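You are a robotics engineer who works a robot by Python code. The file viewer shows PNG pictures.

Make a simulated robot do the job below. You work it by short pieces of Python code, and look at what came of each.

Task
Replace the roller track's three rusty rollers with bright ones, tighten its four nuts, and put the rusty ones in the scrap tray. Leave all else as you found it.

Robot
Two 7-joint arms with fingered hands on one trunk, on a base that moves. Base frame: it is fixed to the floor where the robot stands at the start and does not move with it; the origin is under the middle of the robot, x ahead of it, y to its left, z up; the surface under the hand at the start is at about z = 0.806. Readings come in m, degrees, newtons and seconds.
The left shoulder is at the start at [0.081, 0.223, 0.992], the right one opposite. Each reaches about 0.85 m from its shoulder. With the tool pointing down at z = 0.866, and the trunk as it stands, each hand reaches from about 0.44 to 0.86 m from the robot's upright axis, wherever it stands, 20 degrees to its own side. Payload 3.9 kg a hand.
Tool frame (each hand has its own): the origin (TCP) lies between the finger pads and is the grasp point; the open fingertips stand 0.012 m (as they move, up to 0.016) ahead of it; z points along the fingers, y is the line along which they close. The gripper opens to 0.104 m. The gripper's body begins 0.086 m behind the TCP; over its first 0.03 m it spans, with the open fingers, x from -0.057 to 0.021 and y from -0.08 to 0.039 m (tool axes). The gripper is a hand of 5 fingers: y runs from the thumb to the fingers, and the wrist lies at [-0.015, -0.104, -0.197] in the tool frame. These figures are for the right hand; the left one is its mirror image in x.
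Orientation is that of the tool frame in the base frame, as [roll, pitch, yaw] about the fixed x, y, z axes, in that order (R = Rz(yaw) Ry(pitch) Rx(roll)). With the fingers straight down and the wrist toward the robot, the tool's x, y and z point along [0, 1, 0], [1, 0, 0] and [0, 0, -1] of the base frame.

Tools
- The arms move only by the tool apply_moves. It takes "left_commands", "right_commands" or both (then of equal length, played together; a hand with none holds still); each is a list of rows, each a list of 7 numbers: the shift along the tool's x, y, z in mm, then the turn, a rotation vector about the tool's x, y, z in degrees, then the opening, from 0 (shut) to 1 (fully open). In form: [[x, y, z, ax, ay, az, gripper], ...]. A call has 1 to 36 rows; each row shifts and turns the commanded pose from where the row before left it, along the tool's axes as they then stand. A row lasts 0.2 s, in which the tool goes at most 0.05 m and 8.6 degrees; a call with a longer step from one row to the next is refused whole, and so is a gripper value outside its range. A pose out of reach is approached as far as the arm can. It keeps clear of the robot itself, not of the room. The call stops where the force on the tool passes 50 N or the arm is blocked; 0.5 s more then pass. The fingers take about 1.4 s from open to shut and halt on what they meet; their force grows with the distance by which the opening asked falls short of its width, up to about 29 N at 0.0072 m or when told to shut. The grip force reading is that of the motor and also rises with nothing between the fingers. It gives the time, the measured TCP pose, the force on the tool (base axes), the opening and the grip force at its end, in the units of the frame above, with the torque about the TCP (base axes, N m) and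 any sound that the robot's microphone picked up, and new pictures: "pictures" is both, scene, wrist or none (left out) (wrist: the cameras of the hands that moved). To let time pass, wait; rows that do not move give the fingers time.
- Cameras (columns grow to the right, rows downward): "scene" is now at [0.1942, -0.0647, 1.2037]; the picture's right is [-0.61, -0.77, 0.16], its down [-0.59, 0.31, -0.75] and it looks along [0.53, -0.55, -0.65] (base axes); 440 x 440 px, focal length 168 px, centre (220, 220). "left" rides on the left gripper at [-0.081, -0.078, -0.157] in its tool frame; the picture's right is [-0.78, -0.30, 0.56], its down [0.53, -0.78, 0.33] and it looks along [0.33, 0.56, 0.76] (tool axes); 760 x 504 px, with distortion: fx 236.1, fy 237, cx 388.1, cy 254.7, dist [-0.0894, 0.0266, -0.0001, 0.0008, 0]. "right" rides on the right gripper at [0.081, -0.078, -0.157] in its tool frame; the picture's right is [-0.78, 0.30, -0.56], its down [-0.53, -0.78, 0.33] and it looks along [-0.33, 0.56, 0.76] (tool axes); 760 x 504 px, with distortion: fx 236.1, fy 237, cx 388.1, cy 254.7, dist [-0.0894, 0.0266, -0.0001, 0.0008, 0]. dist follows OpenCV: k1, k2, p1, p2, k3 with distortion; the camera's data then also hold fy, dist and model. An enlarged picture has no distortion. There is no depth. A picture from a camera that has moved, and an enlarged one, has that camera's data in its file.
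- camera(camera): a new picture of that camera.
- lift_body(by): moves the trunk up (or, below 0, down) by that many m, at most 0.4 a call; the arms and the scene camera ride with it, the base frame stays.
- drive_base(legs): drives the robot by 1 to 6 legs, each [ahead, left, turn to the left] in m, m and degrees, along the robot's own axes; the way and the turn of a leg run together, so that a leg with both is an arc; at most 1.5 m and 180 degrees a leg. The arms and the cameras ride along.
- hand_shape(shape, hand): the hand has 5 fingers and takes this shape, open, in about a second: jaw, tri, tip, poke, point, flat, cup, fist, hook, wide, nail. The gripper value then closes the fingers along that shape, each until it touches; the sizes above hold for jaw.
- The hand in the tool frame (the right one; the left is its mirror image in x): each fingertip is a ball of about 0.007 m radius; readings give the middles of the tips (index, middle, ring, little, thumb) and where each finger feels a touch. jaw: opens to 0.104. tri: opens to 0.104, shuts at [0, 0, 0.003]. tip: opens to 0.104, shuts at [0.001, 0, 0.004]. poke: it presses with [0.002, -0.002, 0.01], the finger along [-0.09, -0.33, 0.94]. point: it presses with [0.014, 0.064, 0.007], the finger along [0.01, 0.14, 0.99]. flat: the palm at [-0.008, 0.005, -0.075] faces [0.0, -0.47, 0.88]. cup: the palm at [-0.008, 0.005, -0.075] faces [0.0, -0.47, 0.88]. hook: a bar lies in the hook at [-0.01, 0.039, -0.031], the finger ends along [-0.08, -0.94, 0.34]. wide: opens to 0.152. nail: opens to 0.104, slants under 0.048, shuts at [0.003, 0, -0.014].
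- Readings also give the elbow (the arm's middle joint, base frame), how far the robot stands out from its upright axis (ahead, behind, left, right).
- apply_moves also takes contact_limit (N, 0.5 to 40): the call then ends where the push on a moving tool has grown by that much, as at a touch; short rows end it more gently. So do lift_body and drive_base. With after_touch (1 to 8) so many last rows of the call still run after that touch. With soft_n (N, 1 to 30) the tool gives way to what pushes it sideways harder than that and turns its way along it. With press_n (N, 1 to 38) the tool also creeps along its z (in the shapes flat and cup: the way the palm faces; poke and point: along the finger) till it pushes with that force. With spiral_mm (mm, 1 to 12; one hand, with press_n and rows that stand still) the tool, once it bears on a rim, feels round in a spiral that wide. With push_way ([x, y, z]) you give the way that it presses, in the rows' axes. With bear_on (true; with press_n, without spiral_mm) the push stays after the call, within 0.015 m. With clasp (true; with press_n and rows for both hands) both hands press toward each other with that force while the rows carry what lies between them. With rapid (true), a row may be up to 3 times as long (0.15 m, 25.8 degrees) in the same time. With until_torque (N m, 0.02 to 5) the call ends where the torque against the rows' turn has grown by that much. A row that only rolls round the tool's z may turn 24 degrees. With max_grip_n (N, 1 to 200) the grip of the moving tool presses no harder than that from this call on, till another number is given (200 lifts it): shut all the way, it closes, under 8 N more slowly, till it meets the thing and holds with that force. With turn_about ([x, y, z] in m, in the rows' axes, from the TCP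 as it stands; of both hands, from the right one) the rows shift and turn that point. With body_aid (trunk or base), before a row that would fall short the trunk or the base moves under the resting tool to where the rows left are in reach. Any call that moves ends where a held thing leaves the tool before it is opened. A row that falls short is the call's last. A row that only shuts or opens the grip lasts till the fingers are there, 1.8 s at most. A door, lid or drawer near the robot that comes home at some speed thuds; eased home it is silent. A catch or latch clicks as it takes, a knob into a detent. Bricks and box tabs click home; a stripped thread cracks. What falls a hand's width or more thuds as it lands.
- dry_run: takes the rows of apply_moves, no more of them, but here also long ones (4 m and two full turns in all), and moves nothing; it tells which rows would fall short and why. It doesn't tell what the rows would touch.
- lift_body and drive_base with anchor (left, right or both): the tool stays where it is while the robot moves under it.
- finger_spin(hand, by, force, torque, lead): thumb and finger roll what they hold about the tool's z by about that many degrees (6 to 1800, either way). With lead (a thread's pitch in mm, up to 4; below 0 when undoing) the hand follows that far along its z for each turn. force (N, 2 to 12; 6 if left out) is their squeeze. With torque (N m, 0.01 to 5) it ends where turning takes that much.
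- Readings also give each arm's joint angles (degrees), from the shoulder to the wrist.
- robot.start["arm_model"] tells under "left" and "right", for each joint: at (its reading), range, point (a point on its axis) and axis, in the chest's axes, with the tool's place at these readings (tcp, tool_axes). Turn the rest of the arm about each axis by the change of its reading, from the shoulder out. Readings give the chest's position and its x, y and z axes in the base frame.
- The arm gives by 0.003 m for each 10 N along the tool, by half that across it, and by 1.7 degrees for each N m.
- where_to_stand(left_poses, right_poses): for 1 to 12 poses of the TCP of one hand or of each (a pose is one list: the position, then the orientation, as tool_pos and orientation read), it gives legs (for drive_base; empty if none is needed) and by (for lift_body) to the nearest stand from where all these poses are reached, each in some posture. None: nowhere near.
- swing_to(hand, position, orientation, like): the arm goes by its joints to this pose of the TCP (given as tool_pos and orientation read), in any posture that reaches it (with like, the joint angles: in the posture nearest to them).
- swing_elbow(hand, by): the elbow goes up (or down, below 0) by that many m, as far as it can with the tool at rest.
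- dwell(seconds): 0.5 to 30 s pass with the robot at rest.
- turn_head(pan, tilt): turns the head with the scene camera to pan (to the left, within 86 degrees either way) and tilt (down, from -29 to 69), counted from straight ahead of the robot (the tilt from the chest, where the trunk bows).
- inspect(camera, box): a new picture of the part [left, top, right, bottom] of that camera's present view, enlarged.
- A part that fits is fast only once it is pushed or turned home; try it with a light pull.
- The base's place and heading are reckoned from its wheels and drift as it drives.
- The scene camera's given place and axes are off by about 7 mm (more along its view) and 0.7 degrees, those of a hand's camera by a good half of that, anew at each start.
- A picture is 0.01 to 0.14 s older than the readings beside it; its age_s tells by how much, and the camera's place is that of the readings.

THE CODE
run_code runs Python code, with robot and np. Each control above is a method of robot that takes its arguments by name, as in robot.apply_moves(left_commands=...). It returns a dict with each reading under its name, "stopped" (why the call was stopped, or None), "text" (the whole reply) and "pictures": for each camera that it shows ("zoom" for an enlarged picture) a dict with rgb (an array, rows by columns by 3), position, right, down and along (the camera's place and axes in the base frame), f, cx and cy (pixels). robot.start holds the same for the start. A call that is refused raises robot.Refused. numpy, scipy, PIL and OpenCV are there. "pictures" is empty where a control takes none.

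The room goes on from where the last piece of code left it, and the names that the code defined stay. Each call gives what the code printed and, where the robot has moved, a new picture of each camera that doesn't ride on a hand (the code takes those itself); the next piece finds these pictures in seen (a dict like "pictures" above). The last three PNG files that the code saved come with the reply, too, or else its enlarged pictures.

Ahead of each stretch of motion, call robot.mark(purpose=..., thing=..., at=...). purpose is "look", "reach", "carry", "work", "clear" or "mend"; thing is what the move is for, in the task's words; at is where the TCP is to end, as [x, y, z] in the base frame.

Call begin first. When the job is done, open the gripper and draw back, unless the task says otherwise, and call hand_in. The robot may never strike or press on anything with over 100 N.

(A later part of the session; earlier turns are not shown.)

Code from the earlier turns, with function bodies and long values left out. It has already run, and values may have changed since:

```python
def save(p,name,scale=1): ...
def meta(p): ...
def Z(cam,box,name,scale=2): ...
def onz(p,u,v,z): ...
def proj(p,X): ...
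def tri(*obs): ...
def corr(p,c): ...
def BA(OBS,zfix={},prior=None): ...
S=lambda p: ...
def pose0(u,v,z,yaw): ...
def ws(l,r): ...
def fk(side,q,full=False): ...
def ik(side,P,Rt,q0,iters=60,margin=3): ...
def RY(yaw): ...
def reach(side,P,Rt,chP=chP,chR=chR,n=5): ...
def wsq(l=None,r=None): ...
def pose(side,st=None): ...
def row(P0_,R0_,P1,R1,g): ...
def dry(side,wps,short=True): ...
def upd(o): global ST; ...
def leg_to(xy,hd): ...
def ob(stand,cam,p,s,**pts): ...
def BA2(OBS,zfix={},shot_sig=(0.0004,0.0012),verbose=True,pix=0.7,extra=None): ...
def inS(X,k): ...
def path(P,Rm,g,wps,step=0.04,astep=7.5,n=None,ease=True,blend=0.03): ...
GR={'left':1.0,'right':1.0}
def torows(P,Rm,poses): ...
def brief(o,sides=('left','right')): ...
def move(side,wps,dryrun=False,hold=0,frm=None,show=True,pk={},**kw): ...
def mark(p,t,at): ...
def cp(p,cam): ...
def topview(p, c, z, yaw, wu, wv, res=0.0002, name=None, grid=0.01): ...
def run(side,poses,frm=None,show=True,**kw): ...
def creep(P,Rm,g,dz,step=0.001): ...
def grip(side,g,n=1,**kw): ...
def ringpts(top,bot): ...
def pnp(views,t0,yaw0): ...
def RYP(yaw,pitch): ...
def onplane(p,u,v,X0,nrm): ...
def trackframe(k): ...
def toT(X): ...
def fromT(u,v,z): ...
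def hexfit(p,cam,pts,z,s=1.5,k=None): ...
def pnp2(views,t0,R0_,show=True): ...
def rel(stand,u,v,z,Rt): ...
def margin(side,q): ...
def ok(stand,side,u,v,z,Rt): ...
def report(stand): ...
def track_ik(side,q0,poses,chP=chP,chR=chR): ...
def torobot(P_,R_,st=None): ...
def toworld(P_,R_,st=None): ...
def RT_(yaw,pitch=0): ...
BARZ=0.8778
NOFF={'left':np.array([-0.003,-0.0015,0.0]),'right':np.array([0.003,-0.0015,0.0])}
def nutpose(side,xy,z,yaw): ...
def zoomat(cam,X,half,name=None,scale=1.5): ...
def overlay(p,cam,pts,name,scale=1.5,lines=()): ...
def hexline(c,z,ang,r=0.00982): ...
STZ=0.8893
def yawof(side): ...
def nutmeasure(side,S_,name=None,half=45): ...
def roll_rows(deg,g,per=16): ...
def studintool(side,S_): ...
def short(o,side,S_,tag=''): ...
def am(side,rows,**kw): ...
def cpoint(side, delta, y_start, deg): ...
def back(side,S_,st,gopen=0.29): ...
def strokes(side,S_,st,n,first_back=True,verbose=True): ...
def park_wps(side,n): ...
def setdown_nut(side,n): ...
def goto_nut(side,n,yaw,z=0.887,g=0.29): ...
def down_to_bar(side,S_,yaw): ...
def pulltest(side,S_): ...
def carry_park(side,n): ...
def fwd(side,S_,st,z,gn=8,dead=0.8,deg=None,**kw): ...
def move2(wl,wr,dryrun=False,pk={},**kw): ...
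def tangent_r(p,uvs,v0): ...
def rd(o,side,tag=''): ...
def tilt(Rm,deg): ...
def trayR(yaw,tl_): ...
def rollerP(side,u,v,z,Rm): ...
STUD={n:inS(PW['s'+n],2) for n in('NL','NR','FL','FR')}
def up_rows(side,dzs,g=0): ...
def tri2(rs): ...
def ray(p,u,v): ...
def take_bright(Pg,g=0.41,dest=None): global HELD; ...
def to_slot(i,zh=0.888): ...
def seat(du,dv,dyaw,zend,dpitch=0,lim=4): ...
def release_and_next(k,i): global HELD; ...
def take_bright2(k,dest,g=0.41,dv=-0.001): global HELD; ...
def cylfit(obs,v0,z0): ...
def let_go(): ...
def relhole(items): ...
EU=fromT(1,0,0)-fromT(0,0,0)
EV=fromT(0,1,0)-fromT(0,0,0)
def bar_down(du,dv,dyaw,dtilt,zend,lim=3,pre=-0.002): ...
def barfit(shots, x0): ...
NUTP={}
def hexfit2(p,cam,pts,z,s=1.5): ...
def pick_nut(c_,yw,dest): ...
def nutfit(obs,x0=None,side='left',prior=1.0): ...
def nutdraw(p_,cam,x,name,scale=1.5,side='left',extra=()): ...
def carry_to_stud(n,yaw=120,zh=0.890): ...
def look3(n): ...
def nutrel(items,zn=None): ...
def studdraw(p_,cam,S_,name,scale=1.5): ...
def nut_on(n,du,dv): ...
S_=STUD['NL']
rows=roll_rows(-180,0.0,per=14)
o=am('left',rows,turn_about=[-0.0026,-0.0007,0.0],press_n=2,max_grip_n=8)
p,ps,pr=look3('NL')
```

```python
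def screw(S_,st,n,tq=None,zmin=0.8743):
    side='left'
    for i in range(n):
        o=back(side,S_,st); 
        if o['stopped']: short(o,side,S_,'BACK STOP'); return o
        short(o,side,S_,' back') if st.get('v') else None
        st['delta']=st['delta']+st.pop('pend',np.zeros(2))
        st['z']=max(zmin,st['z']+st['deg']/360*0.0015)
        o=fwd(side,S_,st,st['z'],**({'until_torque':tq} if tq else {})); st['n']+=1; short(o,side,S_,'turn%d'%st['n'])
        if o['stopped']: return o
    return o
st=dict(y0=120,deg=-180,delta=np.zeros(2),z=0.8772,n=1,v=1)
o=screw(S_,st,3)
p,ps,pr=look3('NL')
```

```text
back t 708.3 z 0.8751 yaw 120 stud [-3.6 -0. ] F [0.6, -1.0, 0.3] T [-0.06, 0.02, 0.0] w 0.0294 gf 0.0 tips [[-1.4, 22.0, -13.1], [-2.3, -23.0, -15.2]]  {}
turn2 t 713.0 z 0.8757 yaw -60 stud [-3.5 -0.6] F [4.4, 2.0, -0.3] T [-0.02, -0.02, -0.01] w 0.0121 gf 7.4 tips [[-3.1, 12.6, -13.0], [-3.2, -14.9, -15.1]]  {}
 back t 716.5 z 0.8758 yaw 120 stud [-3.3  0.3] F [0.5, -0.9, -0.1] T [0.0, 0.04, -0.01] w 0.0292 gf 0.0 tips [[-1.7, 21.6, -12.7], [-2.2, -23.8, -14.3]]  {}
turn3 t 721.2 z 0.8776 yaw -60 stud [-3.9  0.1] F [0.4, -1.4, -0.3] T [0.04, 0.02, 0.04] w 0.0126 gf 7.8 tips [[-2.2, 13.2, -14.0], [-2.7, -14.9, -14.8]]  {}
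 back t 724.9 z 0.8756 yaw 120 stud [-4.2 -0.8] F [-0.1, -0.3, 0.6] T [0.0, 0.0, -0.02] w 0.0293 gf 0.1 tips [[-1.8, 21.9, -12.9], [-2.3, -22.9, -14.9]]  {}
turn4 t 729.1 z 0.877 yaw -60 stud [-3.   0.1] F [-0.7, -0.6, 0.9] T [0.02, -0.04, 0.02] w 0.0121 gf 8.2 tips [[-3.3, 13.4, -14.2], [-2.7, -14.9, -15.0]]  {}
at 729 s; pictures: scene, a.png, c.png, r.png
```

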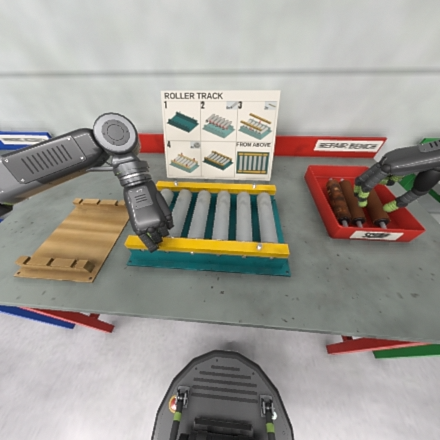

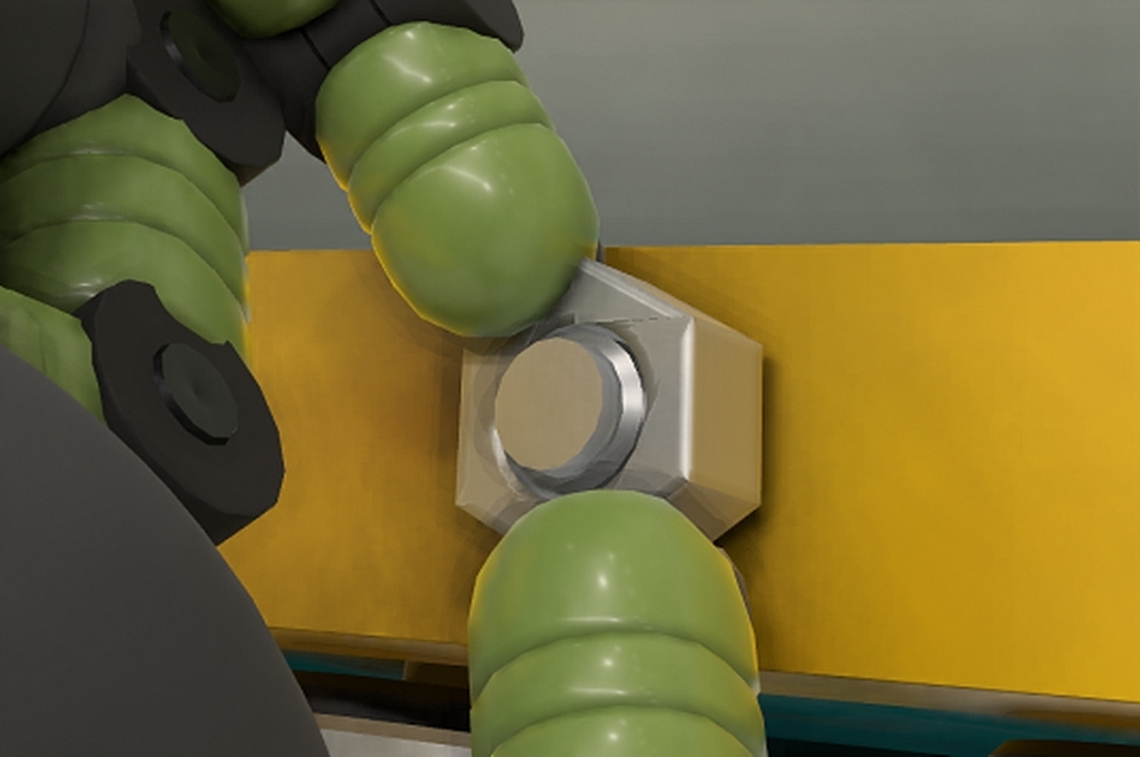

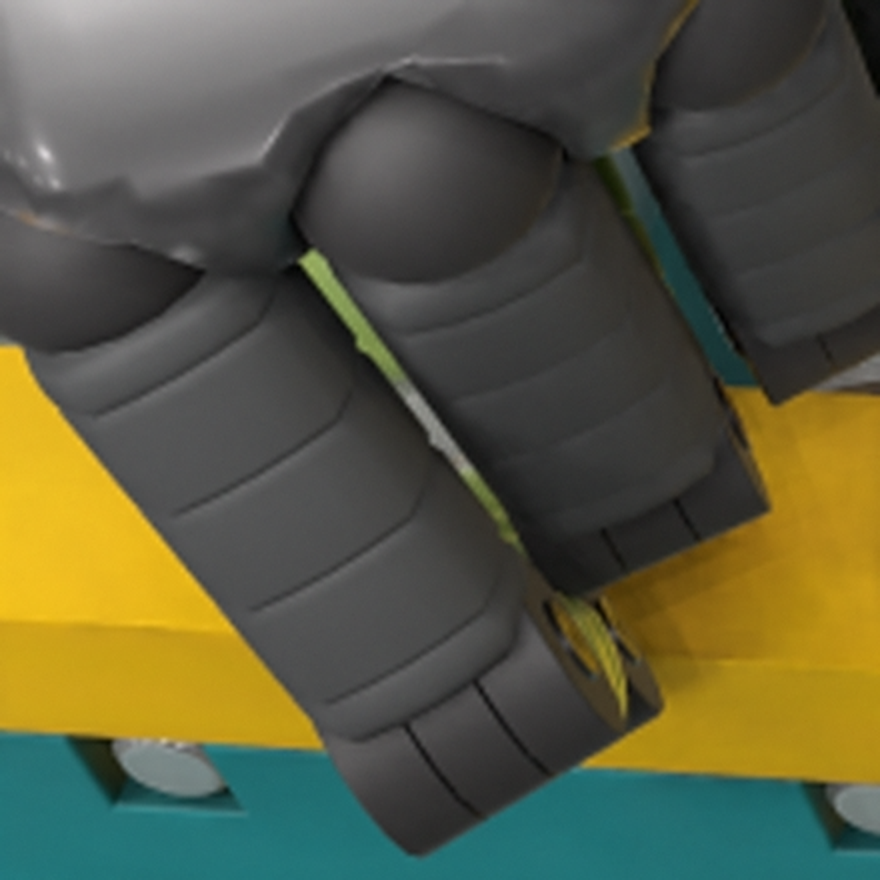

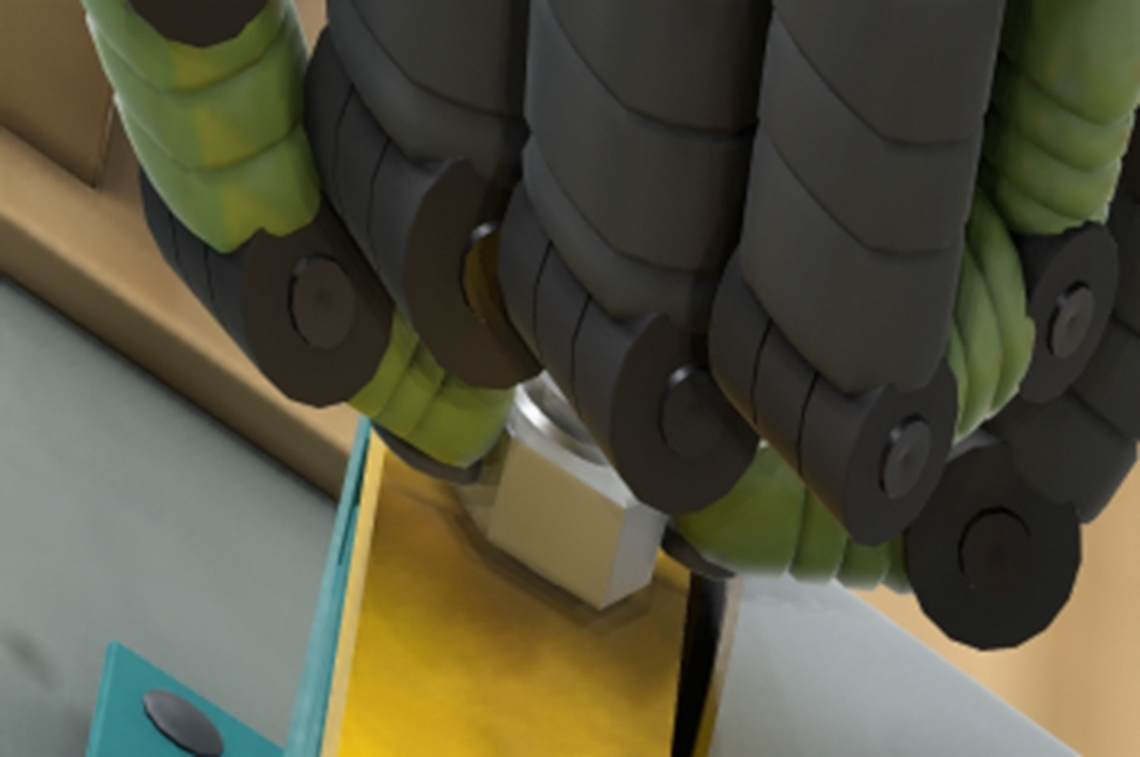

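```python
def fwd2(S_,st,z,feed=1.0,gn=8,deg=None,**kw):
    side='left'
    d=studintool(side,S_)-NOFF[side][:2]*1000-st.get('bias',np.zeros(2))
    d=np.zeros(2) if np.abs(d).max()>5 else np.clip(np.where(np.abs(d)>0.8,0.5*d,0),-1.2,1.2)
    dz=float(np.clip((pose(side)[0][2]-z)*1000*0.8,-1.5,2.0))
    c=cpoint(side,st['delta'],st['y0'],st['deg']); rr=roll_rows(deg or st['deg'],0.0)
    for r in rr: r[2]=feed/len(rr)
    o=am(side,[[d[0],d[1],dz,0,0,0,0.2],[0,0,0,0,0,0,0.0]]+rr,max_grip_n=gn,turn_about=[float(x) for x in c],**kw)
    F=np.array(o[side+'_contact_force'][:2])
    st['pend']=np.clip(F*0.00012,-0.0006,0.0006) if np.linalg.norm(F)>1.5 else np.zeros(2)
    return o
def back2(S_,st,gopen=0.29,rise=1.0):
    side='left'; deg=st['y0']-yawof(side); c=cpoint(side,st['delta'],st['y0'],st['deg']); rr=roll_rows(deg,gopen,per=20)
    rr[0][2]=-rise
    return am(side,[[0,0,0,0,0,0,gopen]]+rr,turn_about=[float(x) for x in c])
def screw(S_,st,n,tq=None,zmin=0.8740,**kw):
    side='left'
    for i in range(n):
        o=back2(S_,st,rise=float(np.clip((max(st['z'],zmin)+0.0003-pose(side)[0][2])*1000,-1.0,1.5)))
        if o['stopped']: short(o,side,S_,'BACK STOP'); return o
        short(o,side,S_,' back') if st.get('v') else None
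        st['delta']=st['delta']+st.pop('pend',np.zeros(2))
        st['z']=max(zmin,st['z']+st['deg']/360*0.0015)
        o=fwd2(S_,st,st['z'],**({'until_torque':tq} if tq else {}),**kw); st['n']+=1; short(o,side,S_,'turn%d'%st['n'])
        if o['stopped']: return o
    return o
st['z']=0.8745
o=screw(S_,st,1,tq=0.1)
p,ps,pr=look3('NL')
```

```text
back t 732.7 z 0.8748 yaw 120 stud [-3.1 -0.5] F [0.3, -0.2, 0.7] T [0.0, 0.05, -0.01] w 0.0299 gf 0.0 tips [[-2.1, 22.0, -13.2], [-1.9, -22.6, -14.8]]  {}
turn5 t 737.5 z 0.8747 yaw -60 stud [-1.7 -0.6] F [-2.5, 0.6, 2.8] T [0.01, -0.07, 0.03] w 0.0123 gf 8.0 tips [[-3.7, 12.9, -13.9], [-3.0, -15.2, -15.2]]  {}
at 737 s; pictures: scene, a.png, c.png, r.png
```

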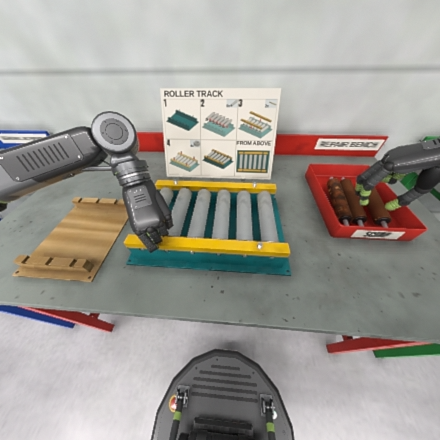

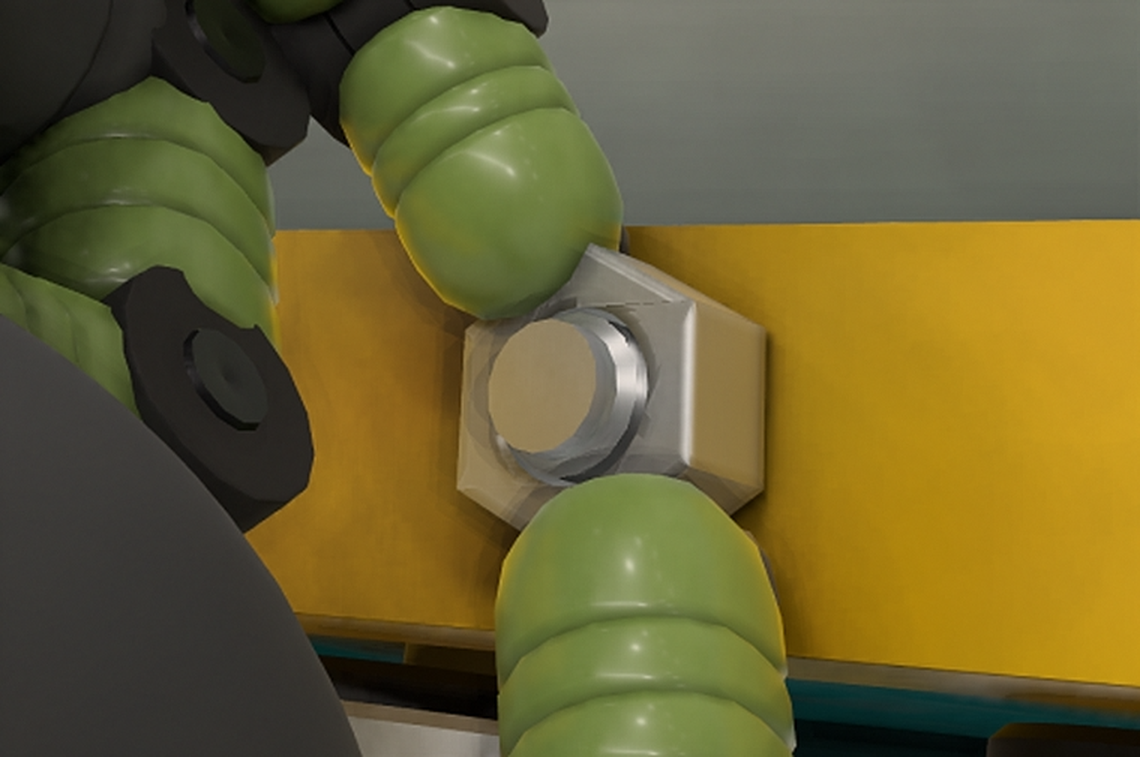

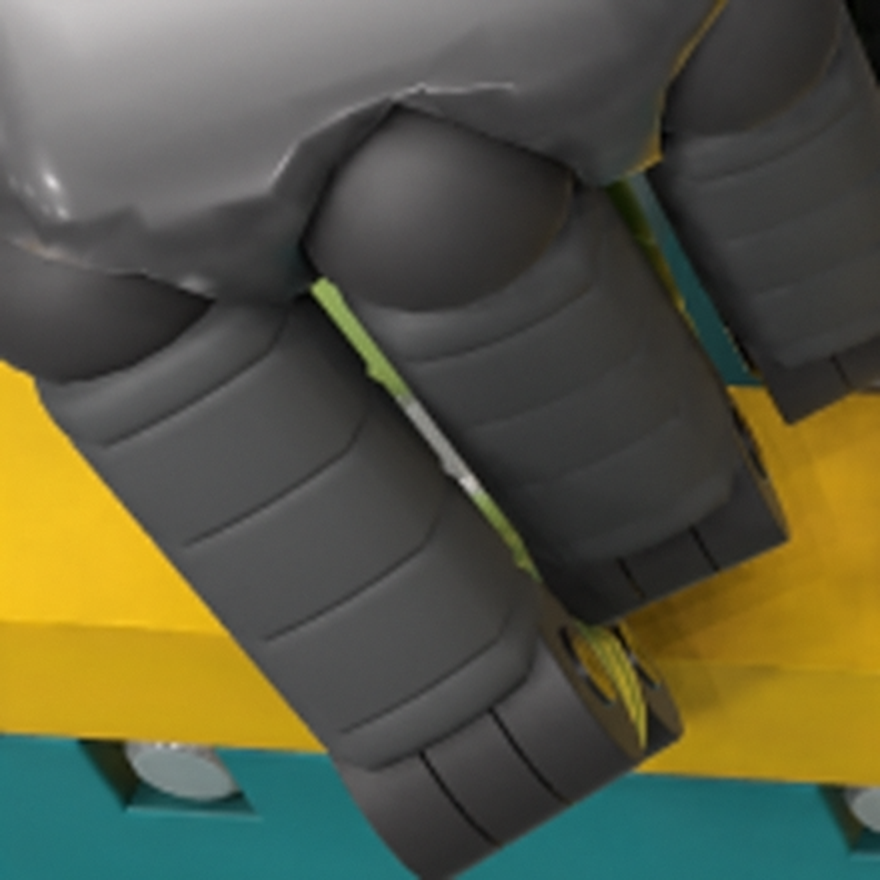

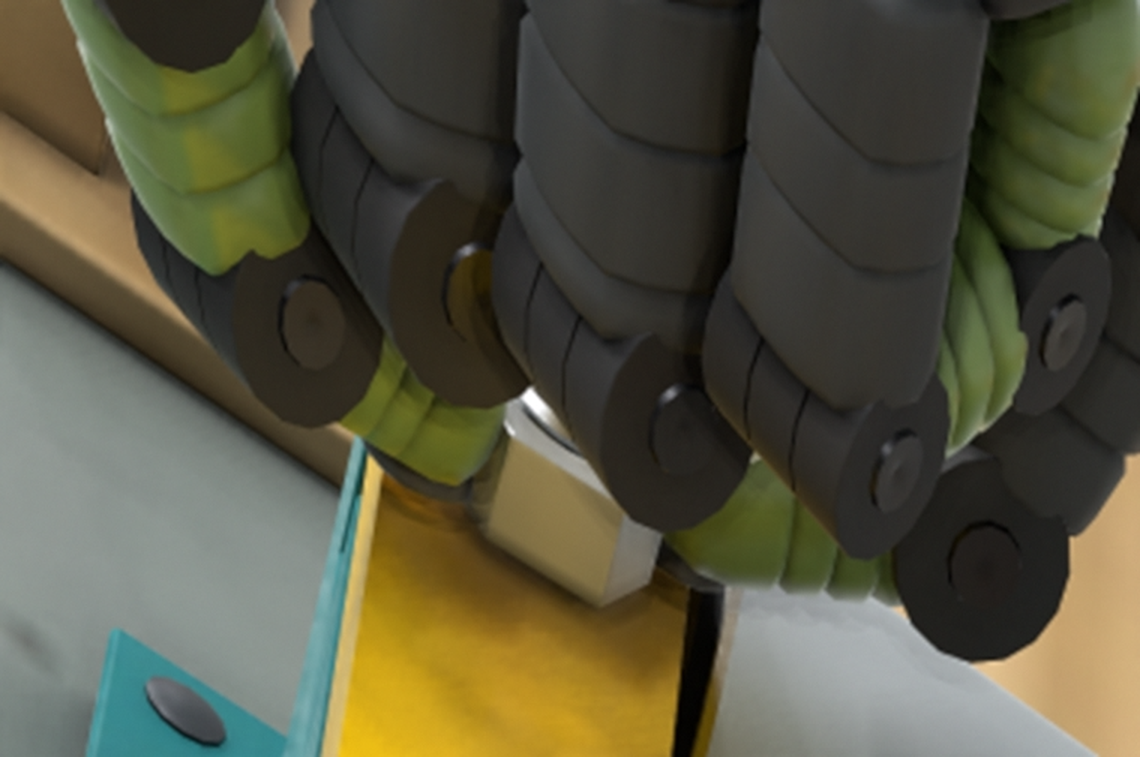

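```python
o=screw(S_,st,1,tq=0.12,gn=14)
p,ps,pr=look3('NL')
```

```text
back t 741.2 z 0.8733 yaw 120 stud [-2.8  0.2] F [-0.1, -0.3, 0.3] T [0.04, 0.01, 0.0] w 0.0309 gf 0.0 tips [[-2.2, 23.5, -14.1], [-1.7, -23.3, -15.1]]  {}
turn6 t 745.5 z 0.8738 yaw -60 stud [-4.2 -0.4] F [-0.6, 2.4, 3.2] T [-0.01, 0.0, 0.03] w 0.0118 gf 14.1 tips [[-5.8, 12.8, -12.8], [-3.0, -14.6, -15.4]]  {}
at 746 s; pictures: scene, a.png, c.png, r.png
```

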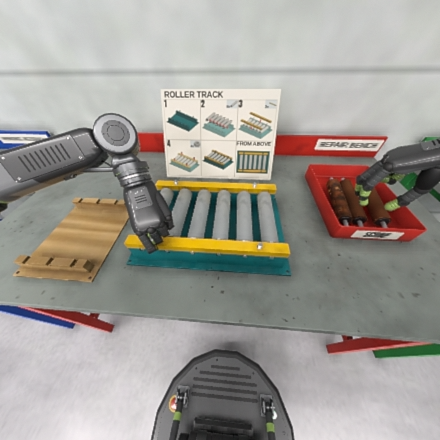

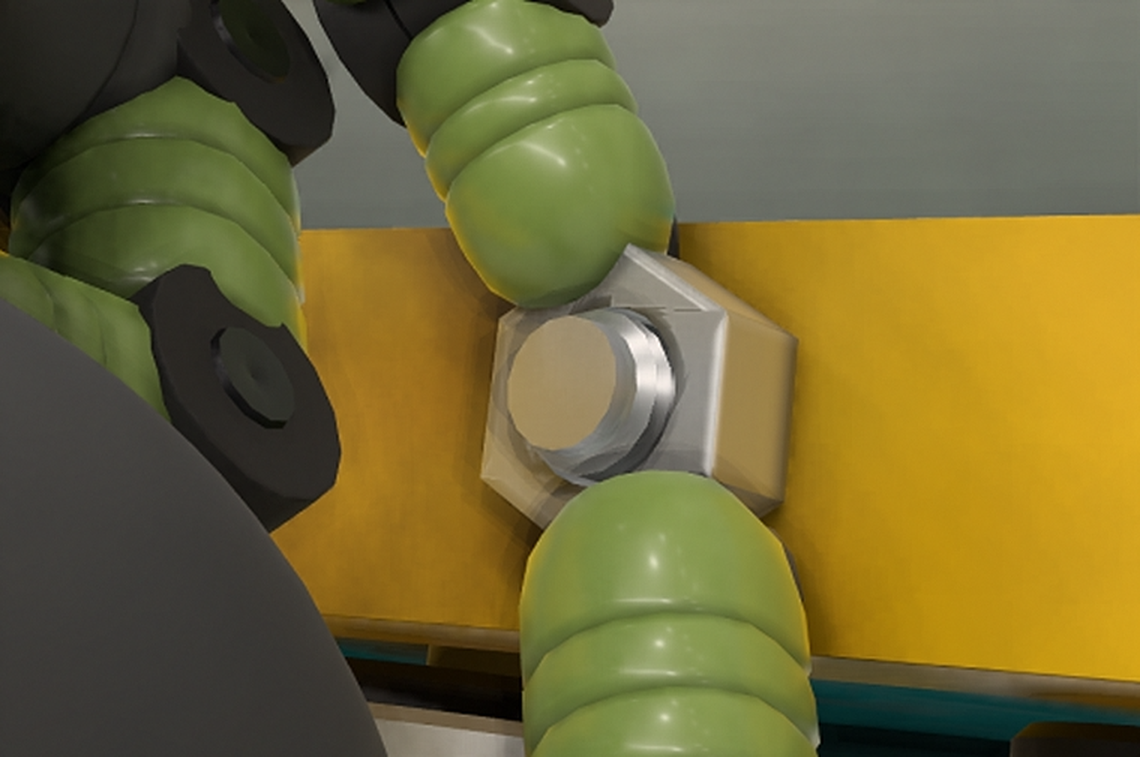

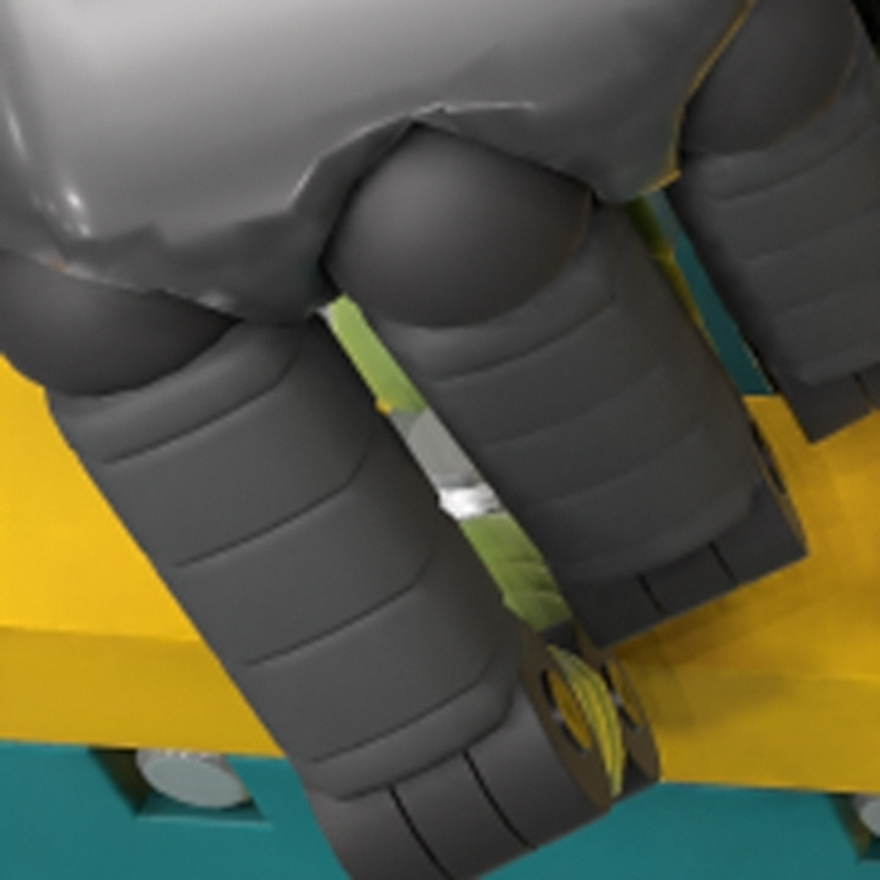

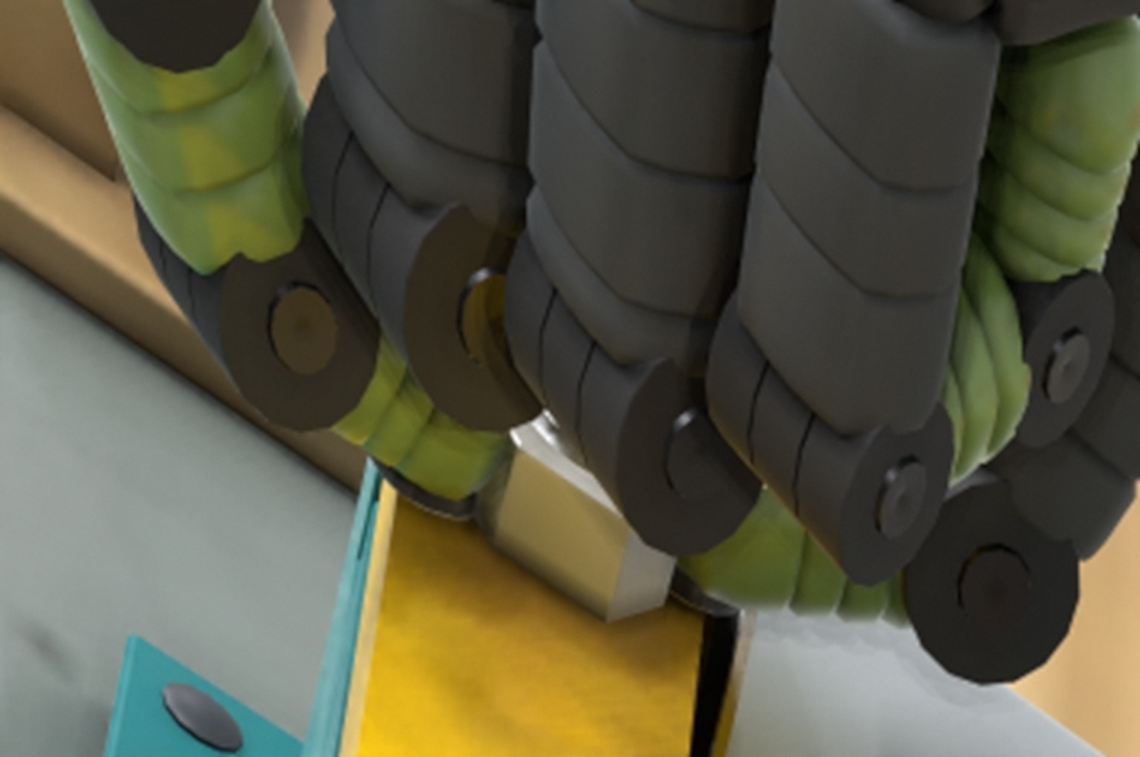

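```python
st2=dict(st,y0=60,deg=-120,delta=np.zeros(2))
o=back2(S_,st2,rise=0.5); short(o,'left',S_,'back')
d=studintool('left',S_)-NOFF['left'][:2]*1000; d=np.clip(0.6*d,-1.2,1.2); dz=float(np.clip((pose('left')[0][2]-0.8732)*1000,-1,1.5))
o=am('left',[[d[0],d[1],dz,0,0,0,0.2],[0,0,0,0,0,0,0.0]],max_grip_n=20); short(o,'left',S_,'shut')
p0=zoomat('left',np.r_[S_[:2],0.886],45,'b.png')
o=am('left',[[0,0,0,0,0,5,0]]*22,turn_about=[-0.003,-0.0005,0],until_torque=0.25); short(o,'left',S_,'snug')
p=zoomat('left',np.r_[S_[:2],0.886],45,'a.png')
```

```text
back t 748.5 z 0.8724 yaw 60 stud [-4.5 -0.8] F [0.2, 0.6, 0.1] T [-0.01, -0.01, 0.01] w 0.0295 gf 0.2 tips [[-2.4, 22.6, -13.1], [-1.8, -22.2, -15.2]]  {}
shut t 750.5 z 0.8735 yaw 60 stud [-3.8 -0.7] F [2.7, 1.4, 1.8] T [-0.02, -0.03, 0.05] w 0.0112 gf 20.2 tips [[-5.1, 12.0, -12.9], [-3.2, -14.7, -15.1]]  {}
snug t 757.0 z 0.8725 yaw -50 stud [ 1.8 -1.8] F [-7.8, 11.1, 3.1] T [-0.04, -0.11, 0.14] w 0.01 gf 19.8 tips [[-5.1, 12.0, -12.9], [-6.7, -13.8, -14.2]]  {}
at 757 s; pictures: scene, b.png, a.png
```

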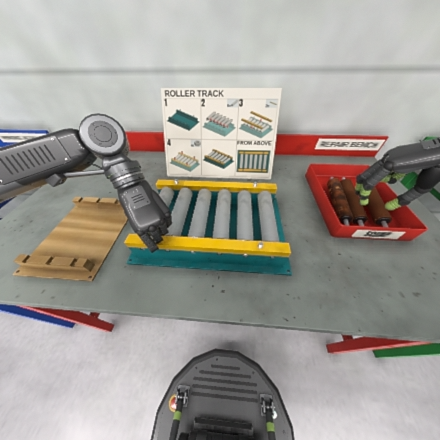

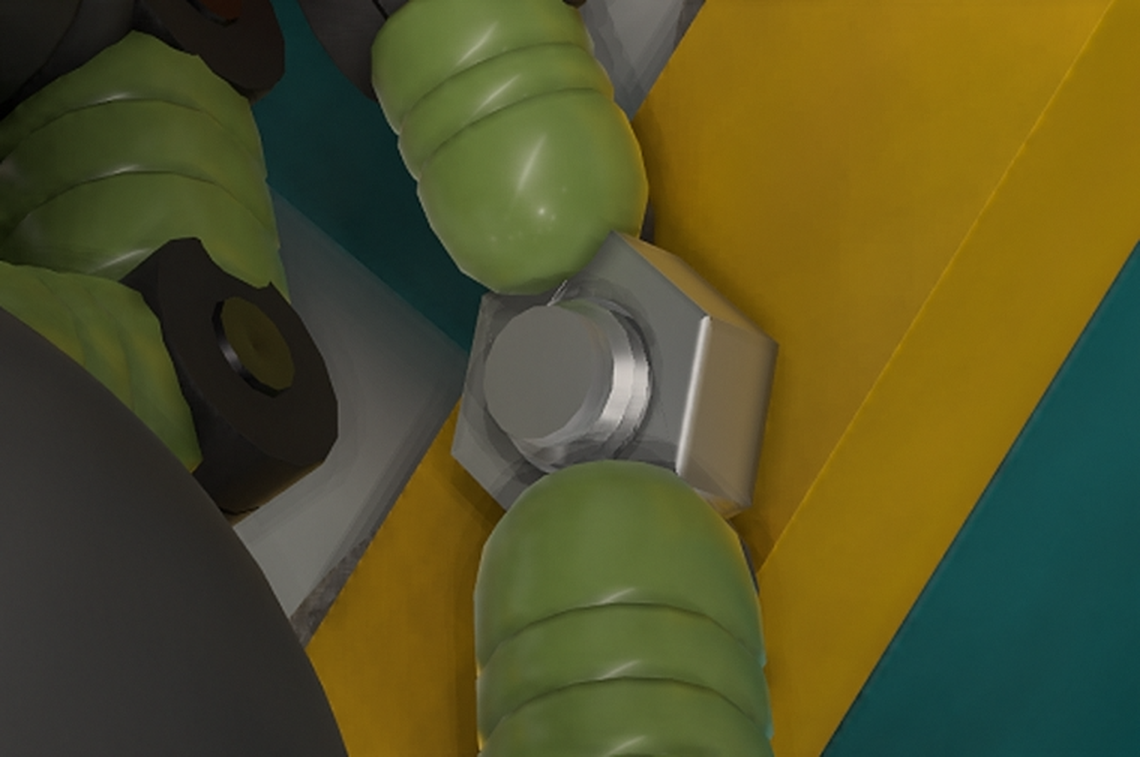

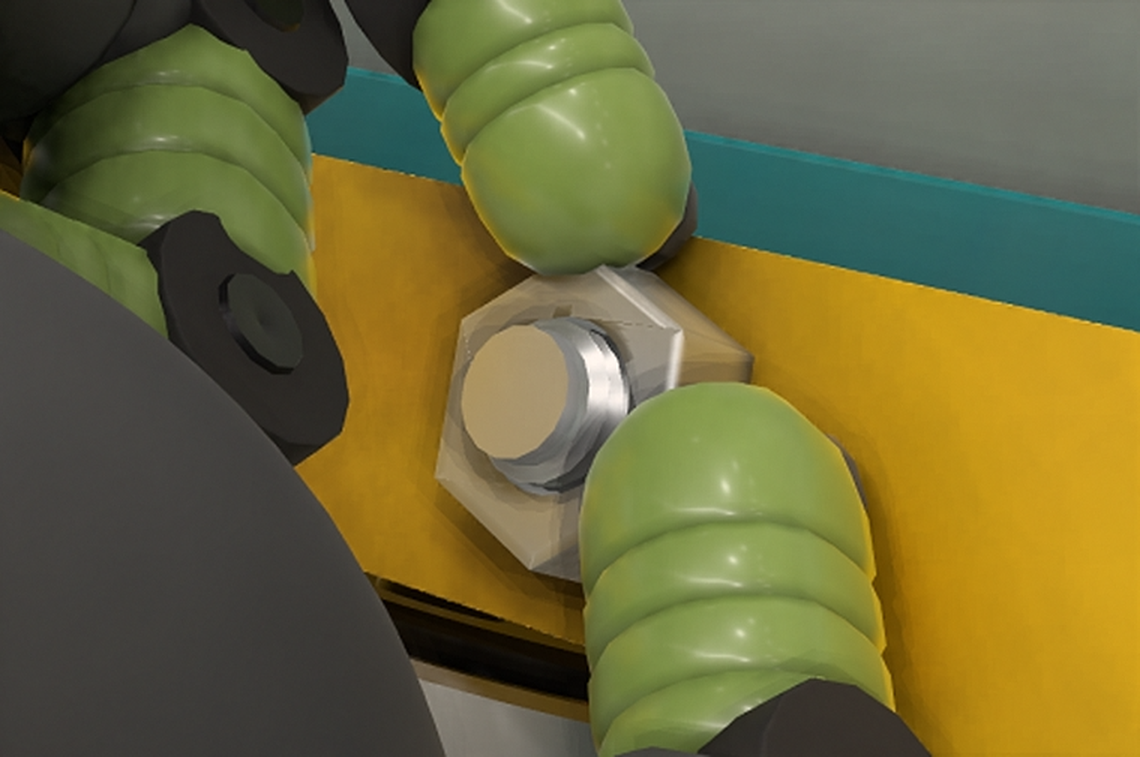

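```python
o=am('left',[[0,0,-1.0,0,0,0,0.29]]); short(o,'left',S_,'open')
print('before',hexfit2(p0,'left',[(487,292),(612,230),(710,317),(681,474)],0.886)[1:], toT(hexfit2(p0,'left',[(487,292),(612,230),(710,317),(681,474)],0.886)[0]))
print('after',hexfit2(p,'left',[(530,568),(437,476),(463,320),(590,255),(683,331)],0.886)[1:])
p2,ps,pr=look3('NL')
```

```text
open t 759.5 z 0.8739 yaw -50 stud [-3.2 -1.6] F [0.4, 0.2, 0.4] T [0.03, 0.0, 0.0] w 0.0309 gf 0.1 tips [[-2.1, 22.1, -14.4], [-2.7, -23.4, -15.4]]  {}
before (np.float64(9.500217590398455), np.float64(56.12354081922245)) [-0.1112  0.1234  0.886 ]
after (np.float64(9.601954669119374), np.float64(7.75759468866762))
at 759 s; pictures: scene, a.png, c.png, r.png
```

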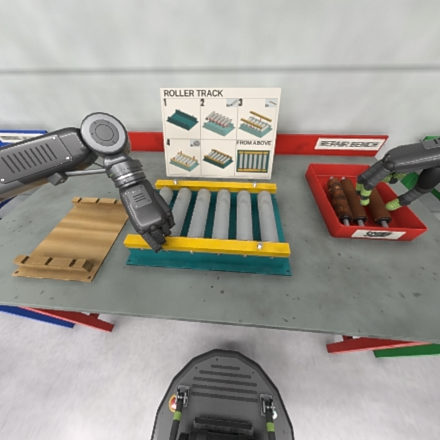

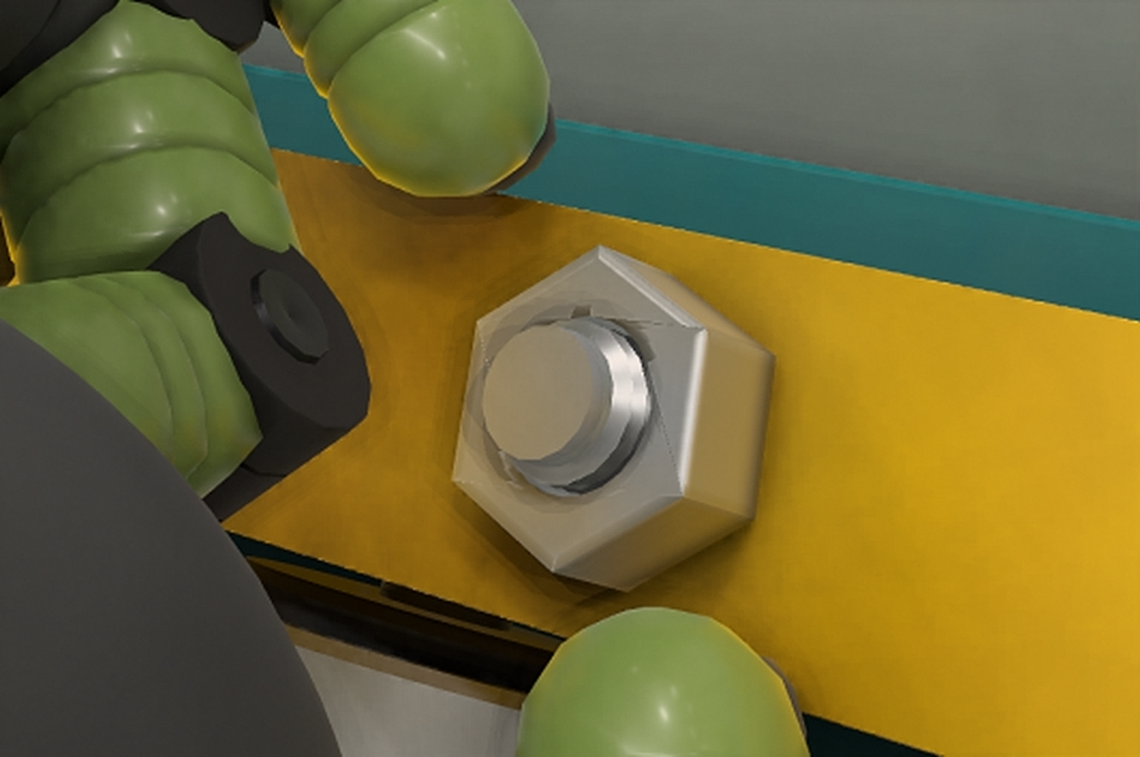

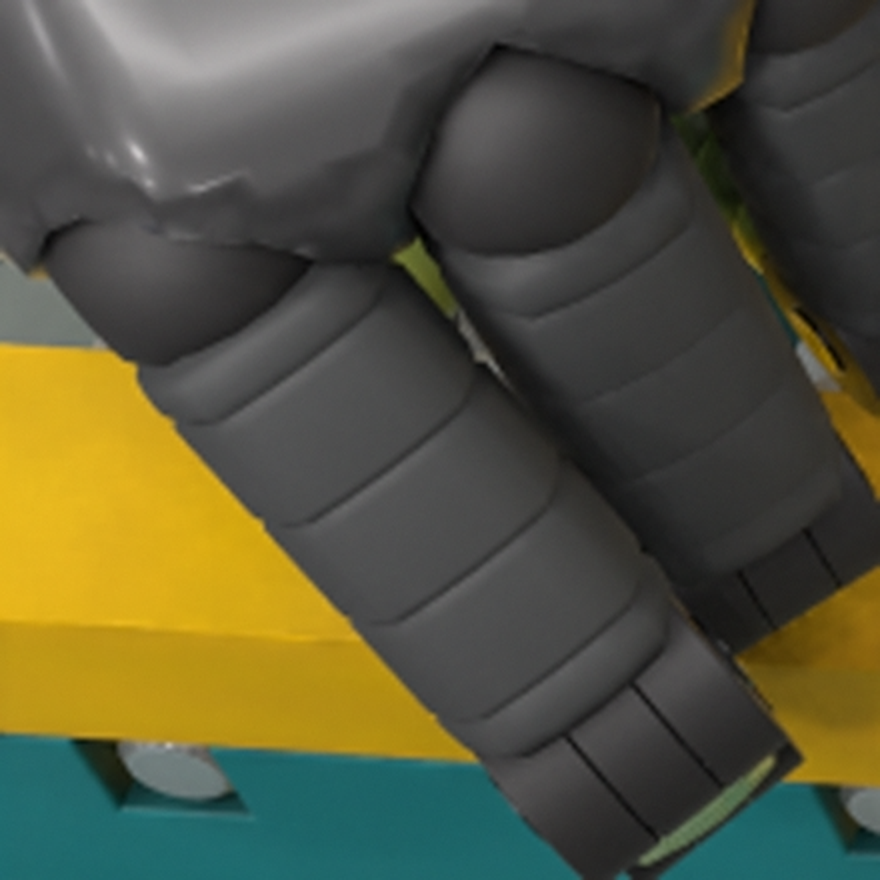

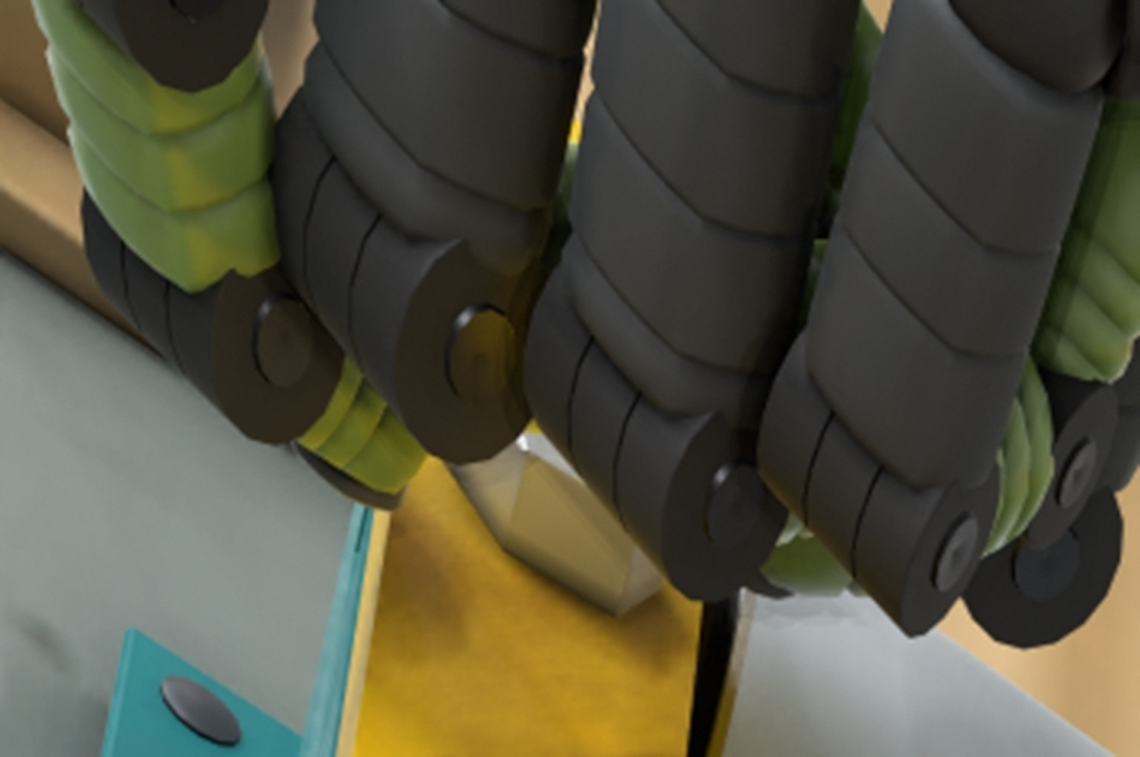

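```python
def to_parked(n):
    c_,a_=NUTP[n]; yw=90+(a_-30); P,Rm=pose('left')
    Pn,Rn=nutpose('left',c_,0.814,yw)
    mark('reach','nut',np.r_[Pn[:2],0.794])
    wps=[(np.r_[P[:2],0.905],Rm,0.29),(np.r_[Pn[:2],0.912],Rn,0.28),(np.r_[Pn[:2],0.845],Rn,0.28)]
    poses=path(P,Rm,GR['left'],wps,step=0.03,astep=8,blend=0.02)+[(np.r_[Pn[:2],z],Rn,0.28) for z in(0.838,0.830,0.823,0.818,0.815,0.814)]
    o=run('left',poses,show=False); short(o,'left',c_,'over')
    p=zoomat('left',np.r_[c_[:2],0.808],55); overlay(p,'left',[np.r_[c_[:2],0.808]],'a.png',lines=[hexline(c_,0.808,a_)]); return p,yw
p,yw=to_parked('NR')
```

```text
over t 765.8 z 0.8147 yaw 87 stud [-3.2 -0.2] F [0.5, -0.1, 1.3] T [-0.02, 0.0, -0.04] w 0.0306 gf 0.2 tips [[-2.1, 22.1, -14.4], [-2.7, -23.4, -15.4]]  {}
at 766 s; pictures: scene, a.png
```

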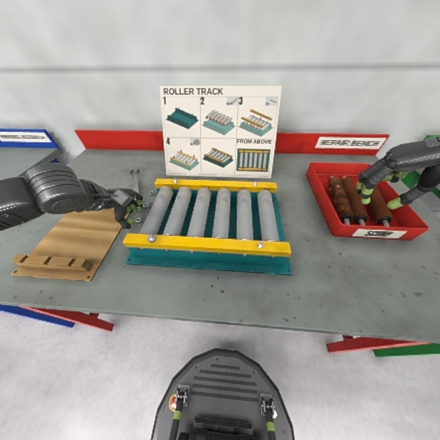

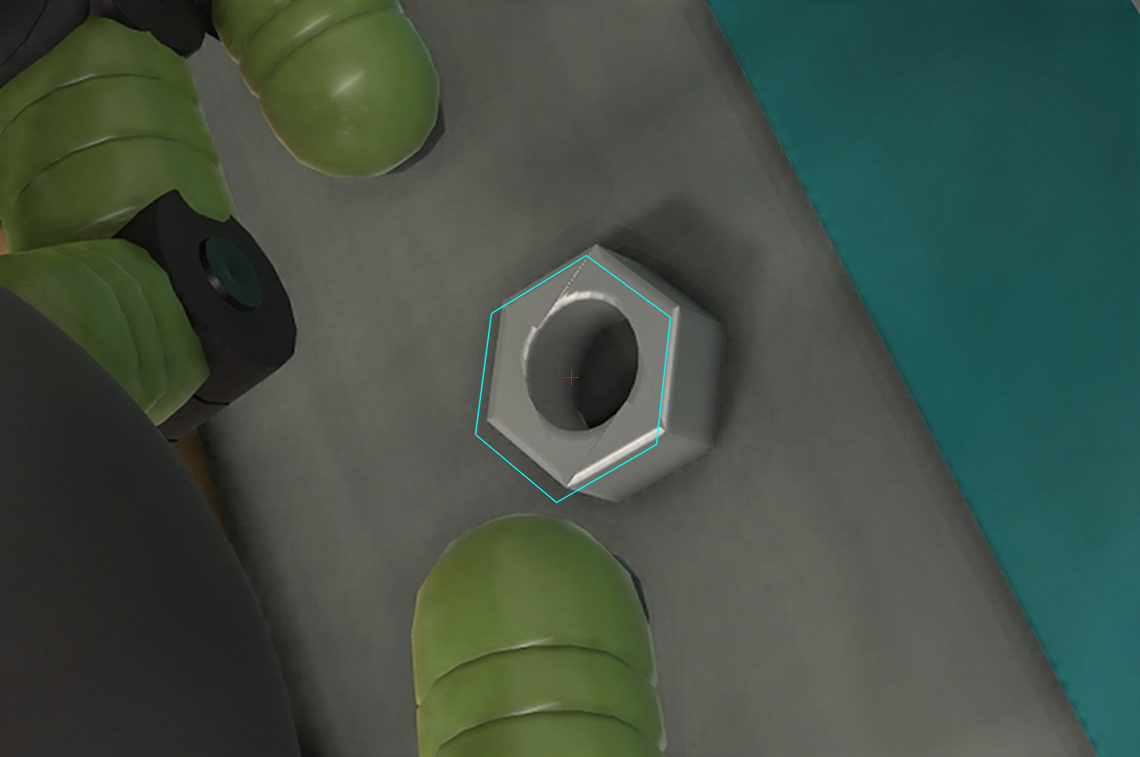

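```python
c_=onz(cp(p,'left'),582/1.5,363/1.5,0.808); print(toT(c_))
if pick_nut(c_,yw,np.r_[STUD['NR'][:2],0.876]):
    o=carry_to_stud('NR')
p,ps,pr=look3('NR')
```

```text
[0.0029 0.2306 0.808 ]
touch t 768.5 z 0.7947 yaw 87 stud [-2.2 -1.3] F [1.1, 0.4, 1.2] T [-0.01, -0.03, 0.02] w 0.0282 gf 0.0 tips [[-2.4, 20.7, -13.6], [-2.3, -21.6, -15.1]] stopped in row 11 (left hand): the force on the tool changed by as much as was asked; the commanded pose now lies on the row's line, as far along as the tool got {}
shut t 770.2 z 0.7944 yaw 87 stud [-1.8 -0.9] F [0.2, -0.4, 3.6] T [-0.01, -0.03, -0.03] w 0.0123 gf 7.7 tips [[-3.5, 13.1, -13.5], [-3.1, -15.4, -14.1]]  {}
up t 771.3 z 0.812 yaw 86 stud [-2.1 -1. ] F [0.3, 0.2, -0.4] T [-0.01, 0.0, 0.0] w 0.012 gf 6.8 tips [[-3.2, 13.0, -12.7], [-3.1, -15.4, -14.1]]  {}
at 771 s; pictures: scene, a.png, c.png, r.png
```

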